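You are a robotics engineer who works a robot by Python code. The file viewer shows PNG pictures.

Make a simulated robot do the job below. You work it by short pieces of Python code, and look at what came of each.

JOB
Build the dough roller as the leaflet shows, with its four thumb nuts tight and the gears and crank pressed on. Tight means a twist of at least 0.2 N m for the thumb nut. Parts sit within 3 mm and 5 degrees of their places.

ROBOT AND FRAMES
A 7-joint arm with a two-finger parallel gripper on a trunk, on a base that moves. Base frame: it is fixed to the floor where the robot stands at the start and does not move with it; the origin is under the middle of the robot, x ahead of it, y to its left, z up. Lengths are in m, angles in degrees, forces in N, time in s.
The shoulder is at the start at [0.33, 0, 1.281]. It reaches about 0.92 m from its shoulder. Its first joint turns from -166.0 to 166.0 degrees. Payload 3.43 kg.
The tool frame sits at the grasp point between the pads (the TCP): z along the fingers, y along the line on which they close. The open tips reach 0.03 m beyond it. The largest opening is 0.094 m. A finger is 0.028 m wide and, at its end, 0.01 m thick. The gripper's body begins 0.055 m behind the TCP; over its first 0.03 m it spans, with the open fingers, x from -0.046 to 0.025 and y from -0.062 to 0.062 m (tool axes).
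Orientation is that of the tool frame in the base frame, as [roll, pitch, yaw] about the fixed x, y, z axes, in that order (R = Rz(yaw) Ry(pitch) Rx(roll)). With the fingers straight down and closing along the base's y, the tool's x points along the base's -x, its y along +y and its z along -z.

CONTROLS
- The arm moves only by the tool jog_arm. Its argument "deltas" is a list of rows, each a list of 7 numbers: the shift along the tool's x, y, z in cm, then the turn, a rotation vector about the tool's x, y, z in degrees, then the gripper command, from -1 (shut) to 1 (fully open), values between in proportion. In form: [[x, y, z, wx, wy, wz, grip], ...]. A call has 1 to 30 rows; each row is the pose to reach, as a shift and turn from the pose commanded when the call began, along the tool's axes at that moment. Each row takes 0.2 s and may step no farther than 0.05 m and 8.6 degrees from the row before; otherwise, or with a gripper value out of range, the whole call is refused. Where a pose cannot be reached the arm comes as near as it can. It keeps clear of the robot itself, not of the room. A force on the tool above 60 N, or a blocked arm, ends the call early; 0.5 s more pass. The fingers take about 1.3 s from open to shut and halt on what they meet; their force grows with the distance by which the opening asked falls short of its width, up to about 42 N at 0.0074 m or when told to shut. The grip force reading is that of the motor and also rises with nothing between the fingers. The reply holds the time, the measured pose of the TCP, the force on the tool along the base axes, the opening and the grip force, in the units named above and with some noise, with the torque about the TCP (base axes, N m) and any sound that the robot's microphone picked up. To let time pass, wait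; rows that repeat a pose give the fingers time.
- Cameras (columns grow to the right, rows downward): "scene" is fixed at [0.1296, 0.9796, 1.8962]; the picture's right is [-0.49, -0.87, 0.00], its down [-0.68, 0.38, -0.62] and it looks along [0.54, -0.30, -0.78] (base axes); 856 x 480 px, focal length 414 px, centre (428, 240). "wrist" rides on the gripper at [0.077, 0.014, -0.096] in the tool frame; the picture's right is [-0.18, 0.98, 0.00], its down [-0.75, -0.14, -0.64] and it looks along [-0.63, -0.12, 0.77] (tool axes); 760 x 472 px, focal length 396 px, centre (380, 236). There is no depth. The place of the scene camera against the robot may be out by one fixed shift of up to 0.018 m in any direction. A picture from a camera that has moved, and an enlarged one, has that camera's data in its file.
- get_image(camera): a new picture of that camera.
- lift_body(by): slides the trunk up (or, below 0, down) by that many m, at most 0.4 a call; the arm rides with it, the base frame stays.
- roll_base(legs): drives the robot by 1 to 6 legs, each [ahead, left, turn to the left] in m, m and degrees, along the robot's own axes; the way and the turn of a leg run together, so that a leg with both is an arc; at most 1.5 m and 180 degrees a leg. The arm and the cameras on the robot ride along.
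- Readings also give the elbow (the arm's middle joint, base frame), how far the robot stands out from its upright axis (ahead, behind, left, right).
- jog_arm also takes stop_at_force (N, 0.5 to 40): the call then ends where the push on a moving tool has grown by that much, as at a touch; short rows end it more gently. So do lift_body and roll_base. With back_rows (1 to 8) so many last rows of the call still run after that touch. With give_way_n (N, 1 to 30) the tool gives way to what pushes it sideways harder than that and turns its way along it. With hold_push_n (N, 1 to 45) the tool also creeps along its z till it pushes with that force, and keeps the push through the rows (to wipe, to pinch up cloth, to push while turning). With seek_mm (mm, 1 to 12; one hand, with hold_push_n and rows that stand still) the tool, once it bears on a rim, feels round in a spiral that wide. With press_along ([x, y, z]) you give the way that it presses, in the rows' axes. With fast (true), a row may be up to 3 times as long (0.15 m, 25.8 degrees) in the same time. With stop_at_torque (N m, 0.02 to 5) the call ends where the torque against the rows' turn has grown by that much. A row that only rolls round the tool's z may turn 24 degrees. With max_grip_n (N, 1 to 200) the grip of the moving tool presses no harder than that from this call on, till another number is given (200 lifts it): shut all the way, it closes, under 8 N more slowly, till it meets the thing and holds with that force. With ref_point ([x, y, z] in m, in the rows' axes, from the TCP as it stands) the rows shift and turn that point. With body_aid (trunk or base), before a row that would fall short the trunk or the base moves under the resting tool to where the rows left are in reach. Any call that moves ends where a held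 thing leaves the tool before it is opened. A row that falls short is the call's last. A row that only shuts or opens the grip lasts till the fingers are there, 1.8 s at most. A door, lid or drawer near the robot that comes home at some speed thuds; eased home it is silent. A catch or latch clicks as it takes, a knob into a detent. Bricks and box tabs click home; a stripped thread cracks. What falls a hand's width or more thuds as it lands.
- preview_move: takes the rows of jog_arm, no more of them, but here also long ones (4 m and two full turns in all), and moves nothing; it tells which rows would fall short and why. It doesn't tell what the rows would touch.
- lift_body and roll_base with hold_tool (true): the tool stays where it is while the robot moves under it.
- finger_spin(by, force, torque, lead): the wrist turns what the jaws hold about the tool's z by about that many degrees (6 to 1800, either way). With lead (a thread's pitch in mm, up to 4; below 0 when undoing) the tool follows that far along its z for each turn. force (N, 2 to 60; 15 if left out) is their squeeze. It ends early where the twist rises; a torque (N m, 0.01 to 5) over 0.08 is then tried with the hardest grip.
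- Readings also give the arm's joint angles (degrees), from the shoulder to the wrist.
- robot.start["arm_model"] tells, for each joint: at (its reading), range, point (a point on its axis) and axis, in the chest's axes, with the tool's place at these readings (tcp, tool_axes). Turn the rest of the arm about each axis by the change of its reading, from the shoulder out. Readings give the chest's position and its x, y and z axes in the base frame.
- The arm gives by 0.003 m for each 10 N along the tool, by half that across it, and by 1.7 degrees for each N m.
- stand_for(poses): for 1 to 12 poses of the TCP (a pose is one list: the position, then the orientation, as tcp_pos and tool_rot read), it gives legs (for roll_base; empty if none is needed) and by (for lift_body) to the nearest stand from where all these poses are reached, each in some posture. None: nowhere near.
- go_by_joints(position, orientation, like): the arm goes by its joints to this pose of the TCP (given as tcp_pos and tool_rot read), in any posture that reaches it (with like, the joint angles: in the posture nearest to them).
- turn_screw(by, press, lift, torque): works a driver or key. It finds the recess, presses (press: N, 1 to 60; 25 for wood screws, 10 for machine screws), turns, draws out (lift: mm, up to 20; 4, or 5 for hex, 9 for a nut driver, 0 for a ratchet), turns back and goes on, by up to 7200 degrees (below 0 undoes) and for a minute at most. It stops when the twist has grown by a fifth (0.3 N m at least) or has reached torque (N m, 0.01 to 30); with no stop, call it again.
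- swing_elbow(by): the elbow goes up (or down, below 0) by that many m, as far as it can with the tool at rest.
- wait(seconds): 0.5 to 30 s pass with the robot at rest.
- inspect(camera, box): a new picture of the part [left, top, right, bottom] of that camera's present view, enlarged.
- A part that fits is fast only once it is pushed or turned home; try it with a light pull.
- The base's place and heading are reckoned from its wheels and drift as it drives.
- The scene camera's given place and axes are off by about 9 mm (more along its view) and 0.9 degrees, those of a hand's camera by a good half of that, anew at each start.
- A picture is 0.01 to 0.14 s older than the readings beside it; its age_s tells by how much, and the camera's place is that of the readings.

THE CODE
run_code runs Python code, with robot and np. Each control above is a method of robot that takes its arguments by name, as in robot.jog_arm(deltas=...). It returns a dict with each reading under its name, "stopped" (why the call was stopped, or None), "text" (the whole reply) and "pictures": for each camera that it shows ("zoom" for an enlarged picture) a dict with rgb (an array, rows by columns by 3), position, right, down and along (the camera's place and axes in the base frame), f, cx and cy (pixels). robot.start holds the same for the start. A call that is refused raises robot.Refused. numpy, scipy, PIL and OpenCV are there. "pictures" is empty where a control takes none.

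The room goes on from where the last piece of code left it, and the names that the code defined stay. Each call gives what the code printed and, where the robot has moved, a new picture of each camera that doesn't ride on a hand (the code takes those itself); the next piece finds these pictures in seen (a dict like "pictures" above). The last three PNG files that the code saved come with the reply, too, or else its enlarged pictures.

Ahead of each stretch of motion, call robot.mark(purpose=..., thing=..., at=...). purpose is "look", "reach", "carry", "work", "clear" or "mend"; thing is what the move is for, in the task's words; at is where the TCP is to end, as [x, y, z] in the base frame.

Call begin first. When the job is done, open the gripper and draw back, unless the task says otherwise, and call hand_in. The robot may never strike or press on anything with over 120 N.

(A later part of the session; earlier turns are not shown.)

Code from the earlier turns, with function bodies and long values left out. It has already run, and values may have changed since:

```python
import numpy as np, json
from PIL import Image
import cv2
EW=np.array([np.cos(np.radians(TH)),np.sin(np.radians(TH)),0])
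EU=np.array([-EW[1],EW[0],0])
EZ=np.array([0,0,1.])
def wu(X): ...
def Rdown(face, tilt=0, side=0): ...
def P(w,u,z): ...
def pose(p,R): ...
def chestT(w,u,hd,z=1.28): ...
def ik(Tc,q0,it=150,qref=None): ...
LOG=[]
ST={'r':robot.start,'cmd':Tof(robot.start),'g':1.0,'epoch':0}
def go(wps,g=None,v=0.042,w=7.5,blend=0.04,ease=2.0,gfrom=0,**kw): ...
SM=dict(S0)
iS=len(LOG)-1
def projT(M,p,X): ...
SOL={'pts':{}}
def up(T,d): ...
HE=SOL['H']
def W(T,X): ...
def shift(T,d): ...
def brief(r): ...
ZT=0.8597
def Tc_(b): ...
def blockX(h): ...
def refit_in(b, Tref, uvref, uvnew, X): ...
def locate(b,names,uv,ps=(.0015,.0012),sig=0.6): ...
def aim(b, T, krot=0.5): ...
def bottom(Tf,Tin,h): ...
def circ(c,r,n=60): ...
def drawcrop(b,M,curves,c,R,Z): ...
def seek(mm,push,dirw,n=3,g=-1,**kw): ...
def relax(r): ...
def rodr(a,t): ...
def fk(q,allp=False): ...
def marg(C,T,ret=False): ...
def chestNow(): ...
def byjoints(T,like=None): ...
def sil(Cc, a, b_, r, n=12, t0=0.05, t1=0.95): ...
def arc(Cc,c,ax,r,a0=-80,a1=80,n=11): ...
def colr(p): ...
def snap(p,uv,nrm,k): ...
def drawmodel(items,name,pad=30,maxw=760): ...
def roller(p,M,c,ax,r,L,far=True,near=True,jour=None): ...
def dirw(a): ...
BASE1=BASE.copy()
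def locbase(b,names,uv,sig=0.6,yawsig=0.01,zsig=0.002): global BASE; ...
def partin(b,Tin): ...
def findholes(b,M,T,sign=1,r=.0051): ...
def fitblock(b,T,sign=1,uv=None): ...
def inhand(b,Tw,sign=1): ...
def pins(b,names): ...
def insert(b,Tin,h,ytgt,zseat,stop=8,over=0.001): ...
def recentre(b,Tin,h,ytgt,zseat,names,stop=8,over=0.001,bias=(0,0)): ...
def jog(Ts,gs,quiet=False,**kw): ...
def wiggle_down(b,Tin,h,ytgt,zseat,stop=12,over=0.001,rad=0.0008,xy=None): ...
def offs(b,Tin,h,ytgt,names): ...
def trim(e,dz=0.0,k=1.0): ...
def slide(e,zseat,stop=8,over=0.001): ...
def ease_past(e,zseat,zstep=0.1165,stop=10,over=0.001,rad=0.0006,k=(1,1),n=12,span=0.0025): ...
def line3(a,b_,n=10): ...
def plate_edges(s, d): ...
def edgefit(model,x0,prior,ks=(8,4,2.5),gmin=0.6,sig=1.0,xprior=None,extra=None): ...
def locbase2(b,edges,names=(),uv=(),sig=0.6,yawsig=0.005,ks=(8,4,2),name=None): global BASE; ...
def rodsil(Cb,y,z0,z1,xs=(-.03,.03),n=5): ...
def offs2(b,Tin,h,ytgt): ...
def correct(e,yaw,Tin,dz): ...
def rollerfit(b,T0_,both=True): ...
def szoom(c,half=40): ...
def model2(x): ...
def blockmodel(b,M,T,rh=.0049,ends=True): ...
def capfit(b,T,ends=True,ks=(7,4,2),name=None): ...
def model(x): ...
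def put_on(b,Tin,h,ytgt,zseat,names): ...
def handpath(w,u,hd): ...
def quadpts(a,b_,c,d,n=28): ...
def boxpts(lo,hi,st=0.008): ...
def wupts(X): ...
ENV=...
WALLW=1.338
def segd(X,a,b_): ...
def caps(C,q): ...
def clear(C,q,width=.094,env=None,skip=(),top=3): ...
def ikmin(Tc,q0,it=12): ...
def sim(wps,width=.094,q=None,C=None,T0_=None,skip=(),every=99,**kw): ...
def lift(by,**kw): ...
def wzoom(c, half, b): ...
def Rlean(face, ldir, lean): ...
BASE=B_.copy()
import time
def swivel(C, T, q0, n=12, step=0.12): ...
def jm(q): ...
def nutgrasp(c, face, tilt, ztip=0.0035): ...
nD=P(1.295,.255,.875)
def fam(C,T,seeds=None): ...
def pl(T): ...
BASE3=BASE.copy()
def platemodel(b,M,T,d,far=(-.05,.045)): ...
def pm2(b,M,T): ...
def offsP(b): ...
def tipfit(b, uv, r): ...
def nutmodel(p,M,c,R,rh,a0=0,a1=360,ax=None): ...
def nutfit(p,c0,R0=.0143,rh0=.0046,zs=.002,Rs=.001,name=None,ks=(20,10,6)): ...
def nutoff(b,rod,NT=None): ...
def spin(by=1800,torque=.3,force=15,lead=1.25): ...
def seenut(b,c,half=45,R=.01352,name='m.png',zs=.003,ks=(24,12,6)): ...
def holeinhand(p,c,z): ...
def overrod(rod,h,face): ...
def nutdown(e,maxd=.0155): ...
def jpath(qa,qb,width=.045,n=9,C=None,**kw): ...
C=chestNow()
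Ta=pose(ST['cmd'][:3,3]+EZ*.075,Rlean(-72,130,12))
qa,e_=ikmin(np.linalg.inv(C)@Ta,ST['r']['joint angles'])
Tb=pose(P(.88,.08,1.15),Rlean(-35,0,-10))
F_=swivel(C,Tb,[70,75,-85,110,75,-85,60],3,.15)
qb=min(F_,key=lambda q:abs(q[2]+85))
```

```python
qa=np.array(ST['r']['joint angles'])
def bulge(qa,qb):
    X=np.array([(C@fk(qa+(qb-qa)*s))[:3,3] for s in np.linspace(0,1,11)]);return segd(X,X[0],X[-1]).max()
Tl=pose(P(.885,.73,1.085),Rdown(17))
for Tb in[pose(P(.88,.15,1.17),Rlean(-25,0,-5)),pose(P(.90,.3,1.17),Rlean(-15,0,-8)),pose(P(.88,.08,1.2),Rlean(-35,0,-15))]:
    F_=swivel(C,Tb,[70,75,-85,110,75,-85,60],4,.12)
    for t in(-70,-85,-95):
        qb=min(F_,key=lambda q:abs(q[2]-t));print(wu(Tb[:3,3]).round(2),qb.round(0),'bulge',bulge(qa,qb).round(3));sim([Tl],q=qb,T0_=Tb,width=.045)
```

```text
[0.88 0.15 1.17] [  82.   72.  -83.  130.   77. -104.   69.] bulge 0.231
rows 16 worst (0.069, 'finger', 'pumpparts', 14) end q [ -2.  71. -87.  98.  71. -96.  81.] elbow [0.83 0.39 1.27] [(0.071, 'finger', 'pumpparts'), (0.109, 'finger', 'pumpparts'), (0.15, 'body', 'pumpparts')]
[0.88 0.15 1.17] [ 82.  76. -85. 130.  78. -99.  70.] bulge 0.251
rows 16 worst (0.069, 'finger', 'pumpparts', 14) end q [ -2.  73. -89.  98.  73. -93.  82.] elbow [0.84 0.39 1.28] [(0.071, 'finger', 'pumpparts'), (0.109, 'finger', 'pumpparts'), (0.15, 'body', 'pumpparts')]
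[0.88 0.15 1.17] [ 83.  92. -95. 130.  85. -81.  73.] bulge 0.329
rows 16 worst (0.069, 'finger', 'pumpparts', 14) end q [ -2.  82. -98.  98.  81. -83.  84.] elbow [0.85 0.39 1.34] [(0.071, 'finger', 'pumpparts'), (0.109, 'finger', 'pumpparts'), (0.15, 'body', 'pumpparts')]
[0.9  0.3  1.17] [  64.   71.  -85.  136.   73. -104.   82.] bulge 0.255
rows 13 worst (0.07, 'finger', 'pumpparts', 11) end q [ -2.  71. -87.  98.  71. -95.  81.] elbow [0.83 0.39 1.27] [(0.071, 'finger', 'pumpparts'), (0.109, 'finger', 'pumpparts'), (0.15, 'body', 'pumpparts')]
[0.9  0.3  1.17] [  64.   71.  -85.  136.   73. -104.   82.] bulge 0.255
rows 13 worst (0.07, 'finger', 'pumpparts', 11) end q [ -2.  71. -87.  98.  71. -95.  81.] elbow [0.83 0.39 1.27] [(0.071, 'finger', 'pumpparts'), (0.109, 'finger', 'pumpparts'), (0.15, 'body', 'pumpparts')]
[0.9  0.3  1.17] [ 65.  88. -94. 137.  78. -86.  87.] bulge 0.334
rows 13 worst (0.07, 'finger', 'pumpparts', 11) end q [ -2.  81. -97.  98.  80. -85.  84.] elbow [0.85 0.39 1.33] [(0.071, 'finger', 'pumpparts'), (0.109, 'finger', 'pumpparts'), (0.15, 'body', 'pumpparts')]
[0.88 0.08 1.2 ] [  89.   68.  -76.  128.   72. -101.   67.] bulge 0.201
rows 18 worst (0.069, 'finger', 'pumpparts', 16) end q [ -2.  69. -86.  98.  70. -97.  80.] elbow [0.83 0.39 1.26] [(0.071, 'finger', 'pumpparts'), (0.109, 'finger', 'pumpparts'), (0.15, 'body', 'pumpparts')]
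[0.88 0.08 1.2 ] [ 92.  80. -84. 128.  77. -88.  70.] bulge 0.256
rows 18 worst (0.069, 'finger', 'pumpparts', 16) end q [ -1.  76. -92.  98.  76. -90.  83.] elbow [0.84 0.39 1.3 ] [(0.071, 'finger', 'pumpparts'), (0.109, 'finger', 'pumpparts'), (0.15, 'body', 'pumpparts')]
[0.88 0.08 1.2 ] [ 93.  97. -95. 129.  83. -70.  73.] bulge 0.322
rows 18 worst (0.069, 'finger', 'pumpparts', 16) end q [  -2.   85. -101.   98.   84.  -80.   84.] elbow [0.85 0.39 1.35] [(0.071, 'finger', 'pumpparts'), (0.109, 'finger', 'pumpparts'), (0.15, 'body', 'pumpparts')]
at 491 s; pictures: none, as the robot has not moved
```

```python
Tb=pose(P(.92,-.02,1.15),Rlean(-55,140,20))
F_=swivel(C,Tb,[60,50,-45,95,30,-105,50],4,.12);qb=min(F_,key=lambda q:abs(q[2]+45));print(qb.round(0),bulge(qa,qb));jpath(qa,qb,n=5)
robot.mark(purpose='reach',thing='third thumb nut',at=[float(v) for v in P(1.228,.696,.894)])
if bulge(qa,qb)<.12:
    r=byjoints(Tb,qb)
    print([(q[2].round(0),W(C,fk(q,True)[1][3])[2].round(3)) for q in sorted(swivel(C,Tb,r['joint angles'],5,.2),key=lambda q:q[2])])
```

```text
[  75.   47.  -58.  109.   35. -112.   56.] 0.07993084405280697
[ 0.894 -0.095  1.108] -72 lean 12 elbow [0.71 0.19 1.14] [(0.188, 'finger', 'rampA'), (0.2, 'upper', 'pumpparts')]
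[ 0.914 -0.107  1.166] -72 lean 21 elbow [0.69 0.15 1.15] [(0.228, 'finger', 'leafS'), (0.228, 'upper', 'table')]
[ 0.929 -0.095  1.197] -68 lean 26 elbow [0.66 0.12 1.15] [(0.229, 'finger', 'leafS'), (0.232, 'upper', 'table')]
[ 0.934 -0.064  1.191] -62 lean 26 elbow [0.63 0.1  1.15] [(0.218, 'finger', 'leafS'), (0.226, 'finger', 'ketchup')]
[ 0.92 -0.02  1.15] -56 lean 20 elbow [0.59 0.08 1.15] [(0.168, 'finger', 'ketchup'), (0.197, 'finger', 'rampA')]
t=493.9 wu=[ 0.9184 -0.0198  1.1498] rot=[174.7, 19.4, 141.6] F=[0.3, -0.6, 0.3] M=[0.0, -0.03, 0.01] w=0.0404 gf=0.1
  q=[83.5, 57.4, -73.3, 111.5, 45.7, -103.1, 66.2] elbow=[0.55 0.03 1.2 ] chestz=1.3907 
[(np.float64(-111.0), np.float64(1.454)), (np.float64(-106.0), np.float64(1.418)), (np.float64(-101.0), np.float64(1.38)), (np.float64(-96.0), np.float64(1.342)), (np.float64(-91.0), np.float64(1.304)), (np.float64(-85.0), np.float64(1.269)), (np.float64(-80.0), np.float64(1.236)), (np.float64(-74.0), np.float64(1.207)), (np.float64(-68.0), np.float64(1.183)), (np.float64(-62.0), np.float64(1.163)), (np.float64(-55.0), np.float64(1.147))]
at 494 s; pictures: scene
```

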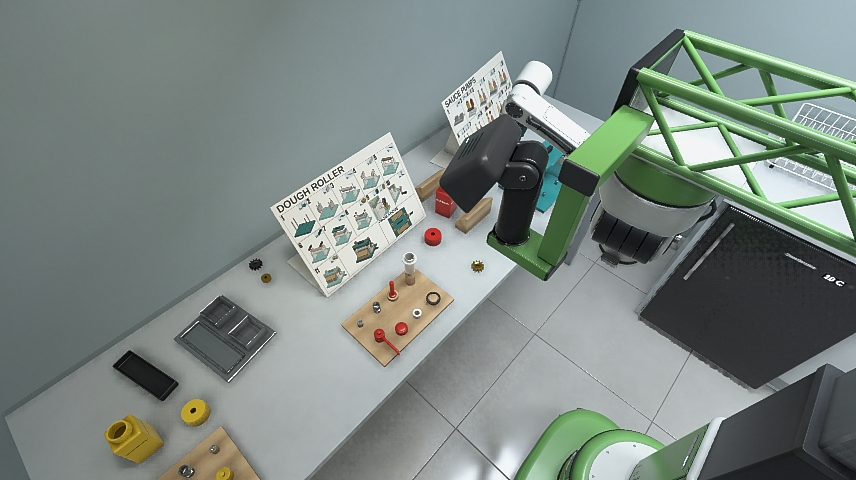

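```python
r=robot.swing_elbow(by=.2);ST['r']=r;brief(r)
wps=[pose(P(.90,.35,1.11),Rdown(-10)),Tl]
ql=sim(wps,width=.045,blend=.1)
C2=chestT(.772,.345,0,1.39)
for dw in(.1,.2,.288):
    print(clear(shift(chestNow(),EW*dw),ql,.045))
nC=W(BASE@np.linalg.inv(BASE3),P(1.2255,.6965,.877));print(wu(nC))
Tg=pose(nC+EZ*.0172,Rdown(17))
sim([up(Tg,.08),Tg],q=ql,C=shift(chestNow(),EW*.288),T0_=shift(Tl,EW*.288),width=.046)
```

```text
t=495.7 wu=[ 0.9189 -0.0199  1.1497] rot=[174.6, 19.4, 141.6] F=[0.6, -0.4, 0.0] M=[0.01, 0.0, 0.0] w=0.0404 gf=0.0
  q=[87.9, 91.4, -104.7, 113.3, 65.6, -68.7, 86.9] elbow=[ 0.53 -0.03  1.4 ] chestz=1.4039 
rows 20 worst (0.068, 'finger', 'pumpparts', 17) end q [  -2.   82. -100.   98.   81.  -81.   84.] elbow [0.85 0.39 1.35] [(0.071, 'finger', 'pumpparts'), (0.109, 'finger', 'pumpparts'), (0.15, 'body', 'pumpparts')]
[(0.078, 'finger', 'pumpparts'), (0.11, 'finger', 'pumpparts'), (0.152, 'body', 'leafD')]
[(0.081, 'body', 'leafD'), (0.089, 'finger', 'leafD'), (0.14, 'wrist', 'leafD')]
[(0.052, 'body', 'leafD'), (0.068, 'finger', 'leafD'), (0.099, 'body', 'wall')]
[1.2248 0.6968 0.8788]
rows 7 worst (-0.002, 'fore', 'leafD', 6) end q [  -6.   67. -110.   72.   73.  -65.   69.] elbow [1.1  0.41 1.25] [(-0.002, 'fore', 'leafD'), (0.032, 'elbow', 'leafD'), (0.033, 'j6', 'leafD')]
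at 496 s; pictures: scene
```

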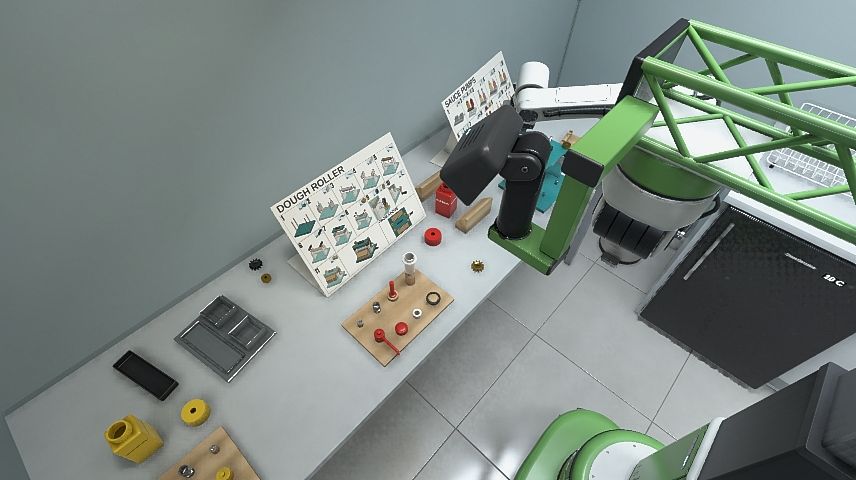

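```python
gK=W(BASE@np.linalg.inv(BASE3),P(1.297,.689,.872))
def bestq(C,T,w=.046,side=-1,n=10,seed=None,env=None):
    out=[]
    for q in swivel(C,T,seed or [0,70,-110*-side,75,75*-side,-65,60],n,.15):
        if jm(q)>3: out.append((clear(C,q,w,top=2,env=env),q.round(0)))
    return max(out,key=lambda x:x[0][0][0]+.2*x[0][1][0]) if out else None
for ws,us,z in[(.772,.345,1.40),(.772,.42,1.40),(.772,.5,1.40),(.74,.42,1.38),(.72,.5,1.38)]:
    C_=chestT(ws,us,0,z);print('stand',ws,us,z)
    for nm,T in[('nC v',pose(nC+EZ*.0172,Rdown(17))),('nC v60',pose(nC+EZ*.0172,Rdown(-40))),('nC t15',nutgrasp(nC,-20,15)),('nC t25',nutgrasp(nC,-30,25)),('gear',nutgrasp(gK,0,18))]:
        print('  ',nm,bestq(C_,T))
```

```text
stand 0.772 0.345 1.4
   nC v ([(0.017, 'fore', 'leafD'), (0.032, 'j6', 'leafD')], array([ -20.,   87., -143.,   74.,  107.,  -38.,   70.]))
   nC v60 ([(0.017, 'fore', 'leafD'), (0.032, 'j6', 'leafD')], array([ -20.,   87., -143.,   74.,  107.,  -38.,  127.]))
   nC t15 ([(0.042, 'body', 'leafD'), (0.044, 'fore', 'leafD')], array([-20.,  32., -49.,  70.,   9., -91.,  85.]))
   nC t25 ([(0.018, 'cam', 'tray'), (0.035, 'body', 'tray')], array([  -9.,   58., -105.,   75.,   40.,  -84.,  129.]))
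   gear ([(-0.001, 'fore', 'leafD'), (0.016, 'body', 'wall')], array([-19.,  36., -47.,  61.,  10., -79.,  60.]))
stand 0.772 0.42 1.4
   nC v ([(0.014, 'fore', 'leafD'), (0.036, 'wrist', 'leafD')], array([ -2.,  31., -56.,  79.,  26., -97.,  41.]))
   nC v60 ([(0.018, 'fore', 'leafD'), (0.035, 'body', 'wall')], array([ -6.,  29., -49.,  79.,  22., -98.,  95.]))
   nC t15 ([(0.038, 'fore', 'leafD'), (0.042, 'body', 'leafD')], array([  6.,  32., -76.,  85.,  16., -93.,  89.]))
   nC t25 ([(0.018, 'cam', 'tray'), (0.035, 'body', 'tray')], array([   7.,   52., -106.,   87.,   30.,  -89.,  124.]))
   gear ([(0.003, 'fore', 'leafD'), (0.016, 'body', 'wall')], array([ -4.,  30., -53.,  74.,   9., -83.,  55.]))
stand 0.772 0.5 1.4
   nC v ([(0.021, 'fore', 'leafD'), (0.025, 'upper', 'pumpparts')], array([  14.,   27.,  -64.,   89.,   24., -100.,   35.]))
   nC v60 ([(0.022, 'fore', 'leafD'), (0.025, 'upper', 'pumpparts')], array([  14.,   27.,  -64.,   88.,   24., -100.,   91.]))
   nC t15 ([(0.038, 'fore', 'leafD'), (0.042, 'body', 'leafD')], array([ 27.,  36., -95.,  96.,  21., -92.,  90.]))
   nC t25 ([(0.018, 'cam', 'tray'), (0.035, 'body', 'tray')], array([  21.,   54., -115.,   97.,   28.,  -88.,  124.]))
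   gear ([(0.012, 'fore', 'leafD'), (0.016, 'body', 'wall')], array([ 12.,  25., -60.,  84.,   9., -84.,  48.]))
stand 0.74 0.42 1.38
   nC v ([(0.017, 'fore', 'leafD'), (0.036, 'wrist', 'leafD')], array([ -5.,  36., -53.,  75.,  28., -97.,  39.]))
   nC v60 ([(0.02, 'fore', 'leafD'), (0.035, 'body', 'wall')], array([ -8.,  34., -48.,  74.,  25., -98.,  94.]))
   nC t15 ([(0.039, 'upper', 'pumpparts'), (0.04, 'fore', 'leafD')], array([  4.,  37., -74.,  82.,  20., -93.,  88.]))
   nC t25 ([(0.018, 'cam', 'tray'), (0.035, 'body', 'tray')], array([   5.,   60., -109.,   85.,   38.,  -85.,  125.]))
   gear ([(0.006, 'fore', 'leafD'), (0.016, 'body', 'wall')], array([ -6.,  35., -51.,  70.,  12., -83.,  53.]))
stand 0.72 0.5 1.38
   nC v ([(0.027, 'fore', 'leafD'), (0.032, 'upper', 'pumpparts')], array([  8.,  34., -57.,  80.,  28., -99.,  32.]))
   nC v60 ([(0.028, 'upper', 'pumpparts'), (0.028, 'elbow', 'pumpparts')], array([   5.,   32.,  -52.,   79.,   25., -100.,   87.]))
   nC t15 ([(0.042, 'body', 'leafD'), (0.044, 'fore', 'leafD')], array([ 21.,  42., -89.,  89.,  27., -90.,  87.]))
   nC t25 ([(0.018, 'cam', 'tray'), (0.035, 'body', 'tray')], array([  18.,   59., -112.,   92.,   34.,  -84.,  120.]))
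   gear ([(0.016, 'body', 'wall'), (0.017, 'fore', 'leafD')], array([  5.,  33., -53.,  75.,  13., -83.,  46.]))
at 496 s; pictures: none, as the robot has not moved
```

```python
def table(C,T,seed,w=.042,env=None,n=7,step=.2):
    for q in sorted(swivel(C,T,seed,n,step),key=lambda q:W(C,fk(q,True)[1][3])[2]):
        Tw,cp=caps(C,q);e_=ENV if env is None else env
        arm=min((segd(X,a,b_).min()-r_,n_,k) for k,X in e_.items() for n_,(a,b_,r_) in cp.items())
        print('   ',q.round(0),'elbow',wu(W(C,fk(q,True)[1][3])).round(2),'arm',round(arm[0],3),arm[1:])
for C_ in(chestT(.772,.345,0,1.40),chestT(.772,.345,0,1.32)):
  for hd,tilt in((50,52),(56,52)):
    T=nutgrasp(nD,hd+180,-tilt);print(wu(C_[:3,3]),hd,tilt)
    q=swivel(C_,T,[72,52,-100,79,108,-46,106],1)[0];print([c for c in clear(C_,q,.042,top=14) if c[1] in('body','cam','finger')][:6])
    table(C_,T,q,n=4,step=.3)
print('mirror')
C_=chestT(.772,.345,0,1.40)
for nm,T in[('nC v',pose(nC+EZ*.0172,Rdown(17))),('gear',nutgrasp(gK,170,-38)),('gear',nutgrasp(gK,0,18))]:
    for sd in([-60,70,100,75,-75,-65,0],[-60,70,100,75,105,65,0]):
        print(nm,bestq(C_,T,seed=sd,w=.056))
```

```text
[0.772 0.345 1.4  ] 50 52
[(0.005, 'finger', 'wall'), (0.02, 'body', 'rampB'), (0.022, 'body', 'strutD'), (0.023, 'body', 'wall'), (0.024, 'finger', 'strutD'), (0.025, 'cam', 'wall')]
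    [ 70.  21. -63.  87.  64. -69. 117.] elbow [0.85 0.22 1.06] arm -0.013 ('fore', 'leafD')
    [ 77.  26. -75.  88.  68. -63. 120.] elbow [0.85 0.19 1.07] arm -0.013 ('fore', 'leafD')
    [ 80.  33. -86.  88.  74. -56. 123.] elbow [0.85 0.15 1.09] arm -0.014 ('fore', 'leafD')
    [ 80.  41. -96.  88.  81. -47. 126.] elbow [0.85 0.11 1.12] arm -0.015 ('fore', 'leafD')
    [  78.   49. -104.   89.   89.  -37.  127.] elbow [0.86 0.08 1.15] arm -0.015 ('fore', 'leafD')
    [  75.   57. -112.   89.   98.  -28.  126.] elbow [0.88 0.06 1.19] arm -0.015 ('fore', 'leafD')
    [  71.   63. -117.   88.  109.  -22.  122.] elbow [0.91 0.05 1.22] arm -0.014 ('fore', 'leafD')
    [  68.   67. -121.   87.  121.  -18.  114.] elbow [0.93 0.05 1.24] arm -0.01 ('fore', 'leafD')
    [  65.   70. -123.   85.  135.  -16.  104.] elbow [0.94 0.05 1.26] arm -0.004 ('fore', 'leafD')
[0.772 0.345 1.4  ] 56 52
[(0.004, 'finger', 'wall'), (0.015, 'body', 'rampB'), (0.016, 'body', 'wall'), (0.021, 'cam', 'wall'), (0.024, 'finger', 'strutD'), (0.027, 'body', 'table')]
    [ 65.  24. -58.  83.  67. -73. 112.] elbow [0.87 0.21 1.07] arm -0.002 ('fore', 'leafD')
    [ 72.  28. -71.  84.  73. -68. 114.] elbow [0.86 0.18 1.08] arm -0.0 ('fore', 'leafD')
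    [ 75.  35. -82.  84.  79. -60. 116.] elbow [0.86 0.15 1.1 ] arm 0.001 ('fore', 'leafD')
    [ 76.  42. -92.  84.  87. -52. 117.] elbow [0.87 0.11 1.12] arm 0.001 ('fore', 'leafD')
    [  75.   50. -101.   84.   96.  -43.  117.] elbow [0.88 0.09 1.16] arm 0.001 ('fore', 'leafD')
    [  72.   57. -108.   84.  106.  -36.  114.] elbow [0.9  0.07 1.19] arm 0.003 ('fore', 'leafD')
    [  69.   63. -113.   83.  118.  -30.  109.] elbow [0.92 0.06 1.22] arm 0.006 ('fore', 'leafD')
    [  66.   67. -118.   81.  131.  -26.  101.] elbow [0.94 0.05 1.24] arm 0.011 ('fore', 'leafD')
    [  63.   70. -121.   79.  144.  -25.   93.] elbow [0.96 0.05 1.26] arm 0.018 ('fore', 'leafD')
[0.772 0.345 1.32 ] 50 52
[(0.005, 'finger', 'wall'), (0.02, 'body', 'rampB'), (0.022, 'body', 'strutD'), (0.023, 'body', 'wall'), (0.024, 'finger', 'strutD'), (0.025, 'cam', 'wall')]
    [ 74.  23. -65. 100.  63. -76. 129.] elbow [0.85 0.2  0.99] arm -0.025 ('fore', 'ketchup')
    [ 80.  29. -77. 101.  67. -69. 132.] elbow [0.84 0.17 1.  ] arm -0.022 ('fore', 'ketchup')
    [ 83.  37. -87. 101.  72. -60. 135.] elbow [0.84 0.13 1.02] arm -0.016 ('fore', 'leafD')
    [ 83.  46. -96. 101.  77. -51. 138.] elbow [0.84 0.09 1.06] arm -0.016 ('fore', 'leafD')
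    [  82.   55. -104.  101.   83.  -40.  141.] elbow [0.85 0.06 1.1 ] arm -0.016 ('fore', 'leafD')
    [  79.   64. -111.  101.   89.  -30.  142.] elbow [0.87 0.03 1.14] arm -0.016 ('fore', 'leafD')
    [  75.   72. -117.  101.   97.  -20.  140.] elbow [0.9  0.02 1.19] arm -0.016 ('fore', 'leafD')
    [  71.   77. -122.  101.  108.  -14.  135.] elbow [0.92 0.02 1.22] arm -0.016 ('fore', 'leafD')
    [  68.   80. -124.  100.  121.  -11.  126.] elbow [0.94 0.02 1.24] arm -0.015 ('fore', 'leafD')
[0.772 0.345 1.32 ] 56 52
[(0.004, 'finger', 'wall'), (0.015, 'body', 'rampB'), (0.016, 'body', 'wall'), (0.021, 'cam', 'wall'), (0.024, 'finger', 'strutD'), (0.027, 'body', 'table')]
    [ 73.  27. -66.  97.  69. -77. 124.] elbow [0.86 0.18 1.  ] arm -0.028 ('elbow', 'ketchup')
    [ 78.  34. -77.  97.  74. -69. 127.] elbow [0.85 0.14 1.02] arm -0.017 ('elbow', 'ketchup')
    [ 80.  42. -87.  97.  80. -61. 129.] elbow [0.85 0.11 1.04] arm -0.003 ('fore', 'leafD')
    [ 80.  50. -96.  97.  87. -51. 130.] elbow [0.86 0.07 1.08] arm -0.003 ('fore', 'leafD')
    [  78.   59. -103.   97.   95.  -41.  130.] elbow [0.87 0.05 1.12] arm -0.003 ('fore', 'leafD')
    [  75.   67. -110.   97.  104.  -32.  127.] elbow [0.89 0.03 1.16] arm -0.002 ('fore', 'leafD')
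    [  72.   73. -115.   96.  115.  -26.  122.] elbow [0.91 0.02 1.2 ] arm -0.001 ('fore', 'leafD')
    [  69.   78. -119.   95.  128.  -22.  114.] elbow [0.93 0.02 1.22] arm 0.003 ('fore', 'leafD')
    [  66.   81. -122.   93.  140.  -20.  104.] elbow [0.95 0.03 1.24] arm 0.009 ('fore', 'leafD')
mirror
nC v ([(0.036, 'wrist', 'leafD'), (0.037, 'j6', 'leafD')], array([-68.,  64.,  98.,  48., -75., -68.,  -1.]))
nC v ([(-0.029, 'fore', 'leafD'), (-0.02, 'j6', 'leafD')], array([-70.,  71., 115.,  74., 103.,  62., 151.]))
gear None
gear ([(0.008, 'fore', 'leafD'), (0.008, 'j6', 'leafD')], array([-71.,  77., 140.,  75., 130.,   1., -39.]))
gear ([(0.016, 'body', 'wall'), (0.024, 'finger', 'wall')], array([-68.,  61.,  93.,  46., -76., -51.,  20.]))
gear ([(-0.033, 'fore', 'leafD'), (-0.019, 'j6', 'leafD')], array([-64.,  78., 129.,  73., 100.,  33., 160.]))
at 496 s; pictures: none, as the robot has not moved
```

```python
def armcl(C,q,env):
    Tw,cp=caps(C,q);return min((segd(X,a,b_).min()-r_,n_,k) for k,X in env.items() for n_,(a,b_,r_) in cp.items())
ENVs={k:v[::2] for k,v in ENV.items() if k in('leafD','strutD','leafS','ketchup','rampB','rampA')}
ENVs['asm']=W(BASE1,np.array([[x,y,z] for x in np.linspace(-.045,.045,5) for y in np.linspace(-.095,.095,9) for z in(.07,.142)]))
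for ws,us,z in[(.66,.1,1.33),(.72,.0,1.39),(.72,.1,1.39),(.72,.2,1.39),(.78,.1,1.39),(.78,.2,1.39)]:
    C_=chestT(ws,us,0,z)
    for hd,tilt in((48,54),(54,54)):
        T=nutgrasp(nD,hd+180,-tilt);F_=sorted(swivel(C_,T,[50,60,-105,75,110,-35,100],7,.25),key=lambda q:q[2])
        print((ws,us,z),hd,tilt,[(int(q[2]),int(q[4]),int(q[5]),int(armcl(C_,q,ENVs)[0]*1000)) for q in F_[::2]])
```

```text
(0.66, 0.1, 1.33) 48 54 [(-144, 134, 21, -13), (-133, 146, 12, -14), (-127, 162, 6, -8)]
(0.66, 0.1, 1.33) 54 54 [(-142, 115, 16, 1), (-131, 126, 6, -2), (-125, 144, 1, 0), (-124, 163, -2, 9)]
(0.72, 0.0, 1.39) 48 54 [(-142, 154, 27, -15), (-131, 163, 20, -10)]
(0.72, 0.0, 1.39) 54 54 [(-145, 140, 26, -2), (-134, 149, 17, -1), (-126, 164, 11, 9)]
(0.72, 0.1, 1.39) 48 54 [(-145, 138, 27, -14), (-134, 148, 18, -13), (-127, 162, 11, -1)]
(0.72, 0.1, 1.39) 54 54 [(-141, 127, 20, -2), (-131, 138, 10, 0), (-126, 155, 4, 9)]
(0.72, 0.2, 1.39) 48 54 [(-146, 118, 23, -13), (-134, 126, 11, -14), (-128, 142, 4, -9), (-125, 161, 0, 5)]
(0.72, 0.2, 1.39) 54 54 [(-125, 95, -2, -2), (-124, 116, -3, -2), (-123, 127, -4, 0), (-123, 137, -5, 4), (-120, 87, -8, -1), (-106, 78, -25, -2)]
(0.78, 0.1, 1.39) 48 54 [(-142, 147, 31, -14), (-132, 158, 22, -4)]
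(0.78, 0.1, 1.39) 54 54 [(-146, 136, 29, -2), (-135, 145, 19, 1), (-129, 160, 12, 15)]
(0.78, 0.2, 1.39) 48 54 [(-145, 129, 25, -15), (-135, 141, 15, -10), (-129, 157, 8, 3)]
(0.78, 0.2, 1.39) 54 54 [(-141, 117, 16, -2), (-133, 131, 7, 0), (-129, 149, 1, 13)]
at 496 s; pictures: none, as the robot has not moved
```

```python
rng=np.random.default_rng(0)
def allq(C,T,n=40):
    out=[]
    for i in range(n):
        q0=np.array([rng.uniform(-20,90),rng.uniform(20,100),rng.uniform(-140,140),rng.uniform(50,100),rng.uniform(-160,160),rng.uniform(-90,90),rng.uniform(-160,160)])
        q,e,_=ik(np.linalg.inv(C)@T,q0,40)
        if e<.001: out.append(q)
    return out
t0=time.time()
for ws,us,z in[(.772,.345,1.39),(.75,.15,1.39),(.72,.0,1.35)]:
    C_=chestT(ws,us,0,z)
    for hd,tilt in((46,54),(52,54)):
        T=nutgrasp(nD,hd+180,-tilt);L=[(armcl(C_,q,ENVs),q) for q in allq(C_,T,70) if jm(q)>5];L.sort(key=lambda x:-x[0][0])
        print((ws,us,z),hd,tilt,round(time.time()-t0))
        for a,q in L[:7]: print('    ',q.round(0),round(a[0],3),a[1:],wu(W(C_,fk(q,True)[1][3])).round(2))
```

```text
(0.772, 0.345, 1.39) 46 54 1
     [  55.   79. -137.   74. -154.  -21.   49.] 0.022 ('wrist', 'rampB') [1.   0.06 1.29]
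     [  54.   80. -140.   72. -146.  -23.   45.] 0.022 ('wrist', 'rampB') [1.01 0.07 1.3 ]
     [  54.   80. -140.   72. -146.  -23.   45.] 0.022 ('wrist', 'rampB') [1.01 0.07 1.3 ]
     [  53.   80. -140.   72. -145.  -23.   44.] 0.022 ('wrist', 'rampB') [1.01 0.07 1.3 ]
     [  53.   81. -141.   72. -143.  -24.   43.] 0.022 ('wrist', 'rampB') [1.01 0.07 1.3 ]
     [  53.   81. -141.   72. -143.  -24.   43.] 0.022 ('wrist', 'rampB') [1.01 0.07 1.3 ]
     [  52.   81. -141.   72. -142.  -24.   42.] 0.022 ('wrist', 'rampB') [1.01 0.07 1.3 ]
(0.772, 0.345, 1.39) 52 54 1
     [  65.   70. -139.   79.   17.   21. -139.] 0.009 ('fore', 'ketchup') [0.94 0.05 1.24]
     [  67.   69. -120.   84.  134.  -21.  102.] 0.007 ('fore', 'leafD') [0.93 0.05 1.24]
     [  68.   68. -119.   85.  132.  -21.  103.] 0.006 ('fore', 'leafD') [0.93 0.05 1.23]
     [  71.   60. -126.   70.  -24.   28. -110.] -0.002 ('fore', 'rampB') [0.9  0.06 1.19]
     [ 77.  28. -75.  88.  73. -64. 118.] -0.003 ('fore', 'leafD') [0.85 0.18 1.07]
     [  77.   53. -106.   88.   98.  -35.  121.] -0.004 ('fore', 'leafD') [0.87 0.07 1.16]
     [ 79.  45. -98.  88.  89. -44. 122.] -0.004 ('fore', 'leafD') [0.86 0.1  1.13]
(0.75, 0.15, 1.39) 46 54 2
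     [  44.   70. -123.   82. -159.    4.   52.] 0.022 ('wrist', 'rampB') [ 1.02 -0.07  1.24]
     [  44.   70. -123.   81. -153.    3.   46.] 0.022 ('wrist', 'rampB') [ 1.02 -0.07  1.24]
     [  44.   70. -123.   80. -148.    2.   41.] 0.022 ('wrist', 'rampB') [ 1.02 -0.07  1.24]
     [  44.   70. -123.   80. -146.    2.   39.] 0.022 ('wrist', 'rampB') [ 1.02 -0.07  1.24]
     [  44.   70. -123.   80. -146.    2.   38.] 0.022 ('wrist', 'rampB') [ 1.02 -0.07  1.24]
     [  44.   70. -123.   80. -145.    2.   38.] 0.021 ('fore', 'leafS') [ 1.02 -0.07  1.24]
     [  44.   69. -124.   79. -138.    0.   31.] 0.018 ('fore', 'leafS') [ 1.01 -0.06  1.24]
(0.75, 0.15, 1.39) 52 54 2
     [  40.   74. -129.   77. -146.   -6.   43.] 0.018 ('fore', 'leafS') [ 1.04 -0.05  1.27]
     [  39.   74. -129.   77. -145.   -6.   42.] 0.018 ('fore', 'leafS') [ 1.04 -0.05  1.27]
     [  39.   74. -129.   76. -144.   -7.   42.] 0.017 ('fore', 'leafS') [ 1.04 -0.05  1.27]
     [  56.   56. -123.   91.   36.  -10. -164.] 0.012 ('fore', 'leafD') [ 0.94 -0.08  1.16]
     [  36.   77. -137.   73. -121.  -14.   25.] 0.011 ('fore', 'leafS') [ 1.05 -0.04  1.28]
     [  35.   77. -138.   73. -119.  -15.   23.] 0.011 ('fore', 'leafS') [ 1.06 -0.03  1.28]
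     [  35.   77. -137.   73. -120.  -14.   24.] 0.011 ('fore', 'leafS') [ 1.05 -0.04  1.28]
(0.72, 0.0, 1.35) 46 54 3
     [-41.  85. 137.  78. -28. -60.  52.] 0.01 ('fore', 'leafD') [1.01 0.22 1.29]
     [-41.  85. 137.  78. -27. -60.  52.] 0.009 ('fore', 'leafD') [1.01 0.22 1.29]
     [-44.  83. 132.  79. -25. -62.  56.] 0.006 ('fore', 'leafD') [1.   0.24 1.28]
     [-45.  83. 132.  79. -25. -62.  56.] 0.006 ('fore', 'leafD') [1.   0.24 1.28]
     [-45.  82. 131.  79. -24. -62.  57.] 0.005 ('fore', 'leafD') [1.   0.24 1.28]
     [-45.  82. 131.  79. -24. -62.  57.] 0.005 ('fore', 'leafD') [1.   0.24 1.28]
     [-47.  80. 128.  79. -22. -63.  60.] 0.002 ('fore', 'leafD') [0.99 0.25 1.27]
(0.72, 0.0, 1.35) 52 54 4
     [-42.  82. 132.  75. -30. -65.  54.] 0.009 ('fore', 'leafD') [1.01 0.22 1.28]
     [  34.   55. -115.   85.   13.  -17. -132.] 0.006 ('fore', 'rampB') [ 0.98 -0.14  1.13]
     [-45.  80. 127.  76. -27. -67.  58.] 0.005 ('fore', 'leafD') [1.   0.23 1.26]
     [  36.   51. -110.   86.   22.  -21. -146.] 0.005 ('fore', 'ketchup') [ 0.97 -0.14  1.11]
     [-143.  -46.   76.   88.   28.  -26. -159.] 0.001 ('fore', 'ketchup') [ 0.95 -0.13  1.09]
     [  23.   74. -119.   75. -150.    7.   54.] -0.002 ('fore', 'leafS') [ 1.06 -0.11  1.23]
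     [  32.   60. -121.   81.   -3.  -12. -109.] -0.003 ('fore', 'rampB') [ 1.   -0.14  1.15]
at 496 s; pictures: none, as the robot has not moved
```

```python
ENVs={k:v for k,v in ENV.items() if k in('leafD','strutD','leafS','ketchup','rampB')}
ENVs={k:v[(np.abs(v@EU-.12)<.3)] for k,v in ENVs.items()}
def cl2(C,q,w=.042): return [c for c in clear(C,q,w,env=ENVs,top=9) if not(c[1]=='finger')][:4]
t0=time.time()
for ws,us,z in[(.772,.345,1.39),(.772,.345,1.30),(.76,.22,1.36)]:
    C_=chestT(ws,us,0,z);res=[]
    for hd in(42,47,52,57):
        for tilt in(38,43,48,53):
            T=nutgrasp(nD,hd+180,-tilt)
            for q in swivel(C_,T,[72,55,-110,68,-67,36,-77],5,.25):
                if jm(q)>5 and abs(q[5])>18:
                    c=cl2(C_,q);res.append((c[0][0]+.15*c[1][0],hd,tilt,q.round(0),c))
    res.sort(key=lambda x:-x[0]);print((ws,us,z),round(time.time()-t0))
    for x in res[:7]: print('  ',x[1:])
```

```text
(0.772, 0.345, 1.39) 1
   (52, 48, array([  67.,   68., -133.,   74.,  -18.,   21., -108.]), [(0.014, 'fore', 'rampB'), (0.014, 'j6', 'rampB'), (0.017, 'cam', 'wall'), (0.018, 'body', 'wall')])
   (52, 48, array([  68.,   65., -129.,   72.,  -29.,   24., -101.]), [(0.013, 'fore', 'rampB'), (0.013, 'j6', 'rampB'), (0.017, 'cam', 'wall'), (0.018, 'body', 'wall')])
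   (57, 48, array([  65.,   68., -133.,   71.,  -15.,   27., -112.]), [(0.012, 'body', 'wall'), (0.015, 'cam', 'wall'), (0.016, 'fore', 'rampB'), (0.016, 'j6', 'rampB')])
   (57, 48, array([  71.,   55., -110.,   64.,  -57.,   41.,  -91.]), [(0.012, 'body', 'wall'), (0.014, 'fore', 'rampB'), (0.014, 'j6', 'rampB'), (0.015, 'cam', 'wall')])
   (57, 48, array([  69.,   59., -117.,   65.,  -47.,   37.,  -95.]), [(0.012, 'body', 'wall'), (0.014, 'fore', 'rampB'), (0.014, 'j6', 'rampB'), (0.015, 'cam', 'wall')])
   (57, 48, array([  66.,   66., -129.,   69.,  -26.,   29., -106.]), [(0.012, 'body', 'wall'), (0.014, 'fore', 'rampB'), (0.014, 'j6', 'rampB'), (0.015, 'cam', 'wall')])
   (57, 48, array([  68.,   62., -123.,   67.,  -37.,   33., -100.]), [(0.012, 'body', 'wall'), (0.013, 'fore', 'rampB'), (0.013, 'j6', 'rampB'), (0.015, 'cam', 'wall')])
(0.772, 0.345, 1.3) 1
   (52, 48, array([  75.,   65., -112.,   81.,  -62.,   35.,  -71.]), [(0.017, 'cam', 'wall'), (0.018, 'body', 'wall'), (0.018, 'fore', 'rampB'), (0.018, 'j6', 'rampB')])
   (52, 48, array([  74.,   70., -118.,   82.,  -53.,   30.,  -76.]), [(0.016, 'fore', 'rampB'), (0.016, 'j6', 'rampB'), (0.017, 'cam', 'wall'), (0.018, 'body', 'wall')])
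   (47, 48, array([  76.,   66., -114.,   84.,  -66.,   30.,  -64.]), [(0.015, 'body', 'strutD'), (0.018, 'fore', 'ketchup'), (0.018, 'fore', 'rampB'), (0.018, 'j6', 'rampB')])
   (47, 48, array([  74.,   71., -120.,   85.,  -56.,   25.,  -69.]), [(0.015, 'body', 'strutD'), (0.016, 'fore', 'rampB'), (0.016, 'j6', 'rampB'), (0.02, 'cam', 'wall')])
   (47, 48, array([  73.,   74., -124.,   86.,  -46.,   20.,  -75.]), [(0.014, 'fore', 'rampB'), (0.014, 'j6', 'rampB'), (0.015, 'body', 'strutD'), (0.02, 'cam', 'wall')])
   (52, 48, array([  77.,   60., -106.,   80.,  -72.,   41.,  -68.]), [(0.013, 'fore', 'ketchup'), (0.017, 'cam', 'wall'), (0.018, 'body', 'wall'), (0.02, 'fore', 'rampB')])
   (52, 48, array([  72.,   74., -124.,   83.,  -43.,   26.,  -82.]), [(0.013, 'fore', 'rampB'), (0.013, 'j6', 'rampB'), (0.017, 'cam', 'wall'), (0.018, 'body', 'wall')])
(0.76, 0.22, 1.36) 2
   (52, 48, array([  64.,   55., -110.,   78.,  -81.,   28.,  -56.]), [(0.017, 'cam', 'wall'), (0.018, 'body', 'wall'), (0.021, 'body', 'strutD'), (0.023, 'fore', 'leafS')])
   (52, 48, array([  66.,   50., -103.,   78.,  -89.,   35.,  -55.]), [(0.017, 'cam', 'wall'), (0.018, 'body', 'wall'), (0.021, 'body', 'strutD'), (0.024, 'body', 'rampB')])
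   (52, 48, array([ 68.,  43., -95.,  78., -97.,  42., -55.]), [(0.017, 'cam', 'wall'), (0.018, 'body', 'wall'), (0.021, 'body', 'strutD'), (0.024, 'body', 'rampB')])
   (52, 48, array([  62.,   60., -116.,   78.,  -72.,   22.,  -59.]), [(0.017, 'cam', 'wall'), (0.018, 'body', 'wall'), (0.021, 'fore', 'leafS'), (0.021, 'body', 'strutD')])
   (47, 48, array([  64.,   58., -113.,   80.,  -87.,   23.,  -44.]), [(0.015, 'body', 'strutD'), (0.02, 'cam', 'wall'), (0.022, 'wrist', 'leafD'), (0.023, 'j6', 'leafD')])
   (47, 48, array([  67.,   52., -106.,   81.,  -95.,   30.,  -44.]), [(0.015, 'body', 'strutD'), (0.02, 'cam', 'wall'), (0.022, 'wrist', 'leafD'), (0.023, 'j6', 'leafD')])
   (47, 48, array([  69.,   45.,  -98.,   81., -101.,   37.,  -46.]), [(0.015, 'body', 'strutD'), (0.02, 'cam', 'wall'), (0.022, 'wrist', 'leafD'), (0.023, 'j6', 'leafD')])
at 496 s; pictures: none, as the robot has not moved
```

```python
for k in('leafD','strutD','leafS','ketchup','rampB','rampA'):
    X=np.array([wu(x) for x in ENV[k]]);print(k,X.min(0).round(3),X.max(0).round(3),len(X))
X=np.array([wu(x) for x in ENV['leafS']]);t=X[X[:,2]>1.12];print(t[t[:,1].argmax()]);t=X[X[:,2]<.862];print(t[t[:,1].argmax()])
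X=np.array([wu(x) for x in ENV['leafD']]);t=X[X[:,2]>1.12];print(t[t[:,1].argmin()]);t=X[X[:,2]<.862];print(t[t[:,1].argmin()])
def ovl(p,M,keys,col=(255,0,0),extra=None):
    im=p['rgb'].copy();Xs=np.vstack([ENV[k] for k in keys]+([extra] if extra is not None else []));d=(Xs-M[:3,3])@M[:3,2]
    for q in projT(M,p,Xs[d>.02]):
        if abs(q).max()<9000: cv2.circle(im,(int(round(q[0])),int(round(q[1]))),1,col,-1)
    return im
wl=np.array([P(WALLW,u,ZT) for u in np.linspace(-.3,.5,200)])
Image.fromarray(ovl(LOG[1],LOG[1]['T']@HE,['leafD','strutD','leafS','rampB','ketchup'],extra=wl)).save('b.png')
im=ovl(SM,SOL['Ms'][iS],['leafD','leafS','rampB','ketchup'],extra=wl);uv=projT(SOL['Ms'][iS],SM,P(1.2,.1,.98));print(uv,SM['rgb'].shape)
x0,y0=int(uv[0]),int(uv[1]);Image.fromarray(im[max(0,y0-550):y0+550,x0-600:x0+700]).save('c.png')
```

```text
leafD [1.052 0.197 0.86 ] [1.21  0.621 1.126] 2025
strutD [1.19  0.284 0.86 ] [1.242 0.53  1.08 ] 784
leafS [ 1.05 -0.46  0.86] [ 1.268 -0.024  1.123] 2025
ketchup [0.997 0.095 0.86 ] [1.062 0.163 0.985] 610
rampB [1.113 0.028 0.86 ] [1.162 0.16  0.925] 546
rampA [0.914 0.034 0.86 ] [0.96  0.166 0.925] 498
[ 1.2   -0.024  1.123]
[ 1.05  -0.047  0.86 ]
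[1.21  0.199 1.123]
[1.058 0.197 0.86 ]
[2490.0232  697.3962] (2640, 3960, 3)
at 496 s; pictures: b.png, c.png
```

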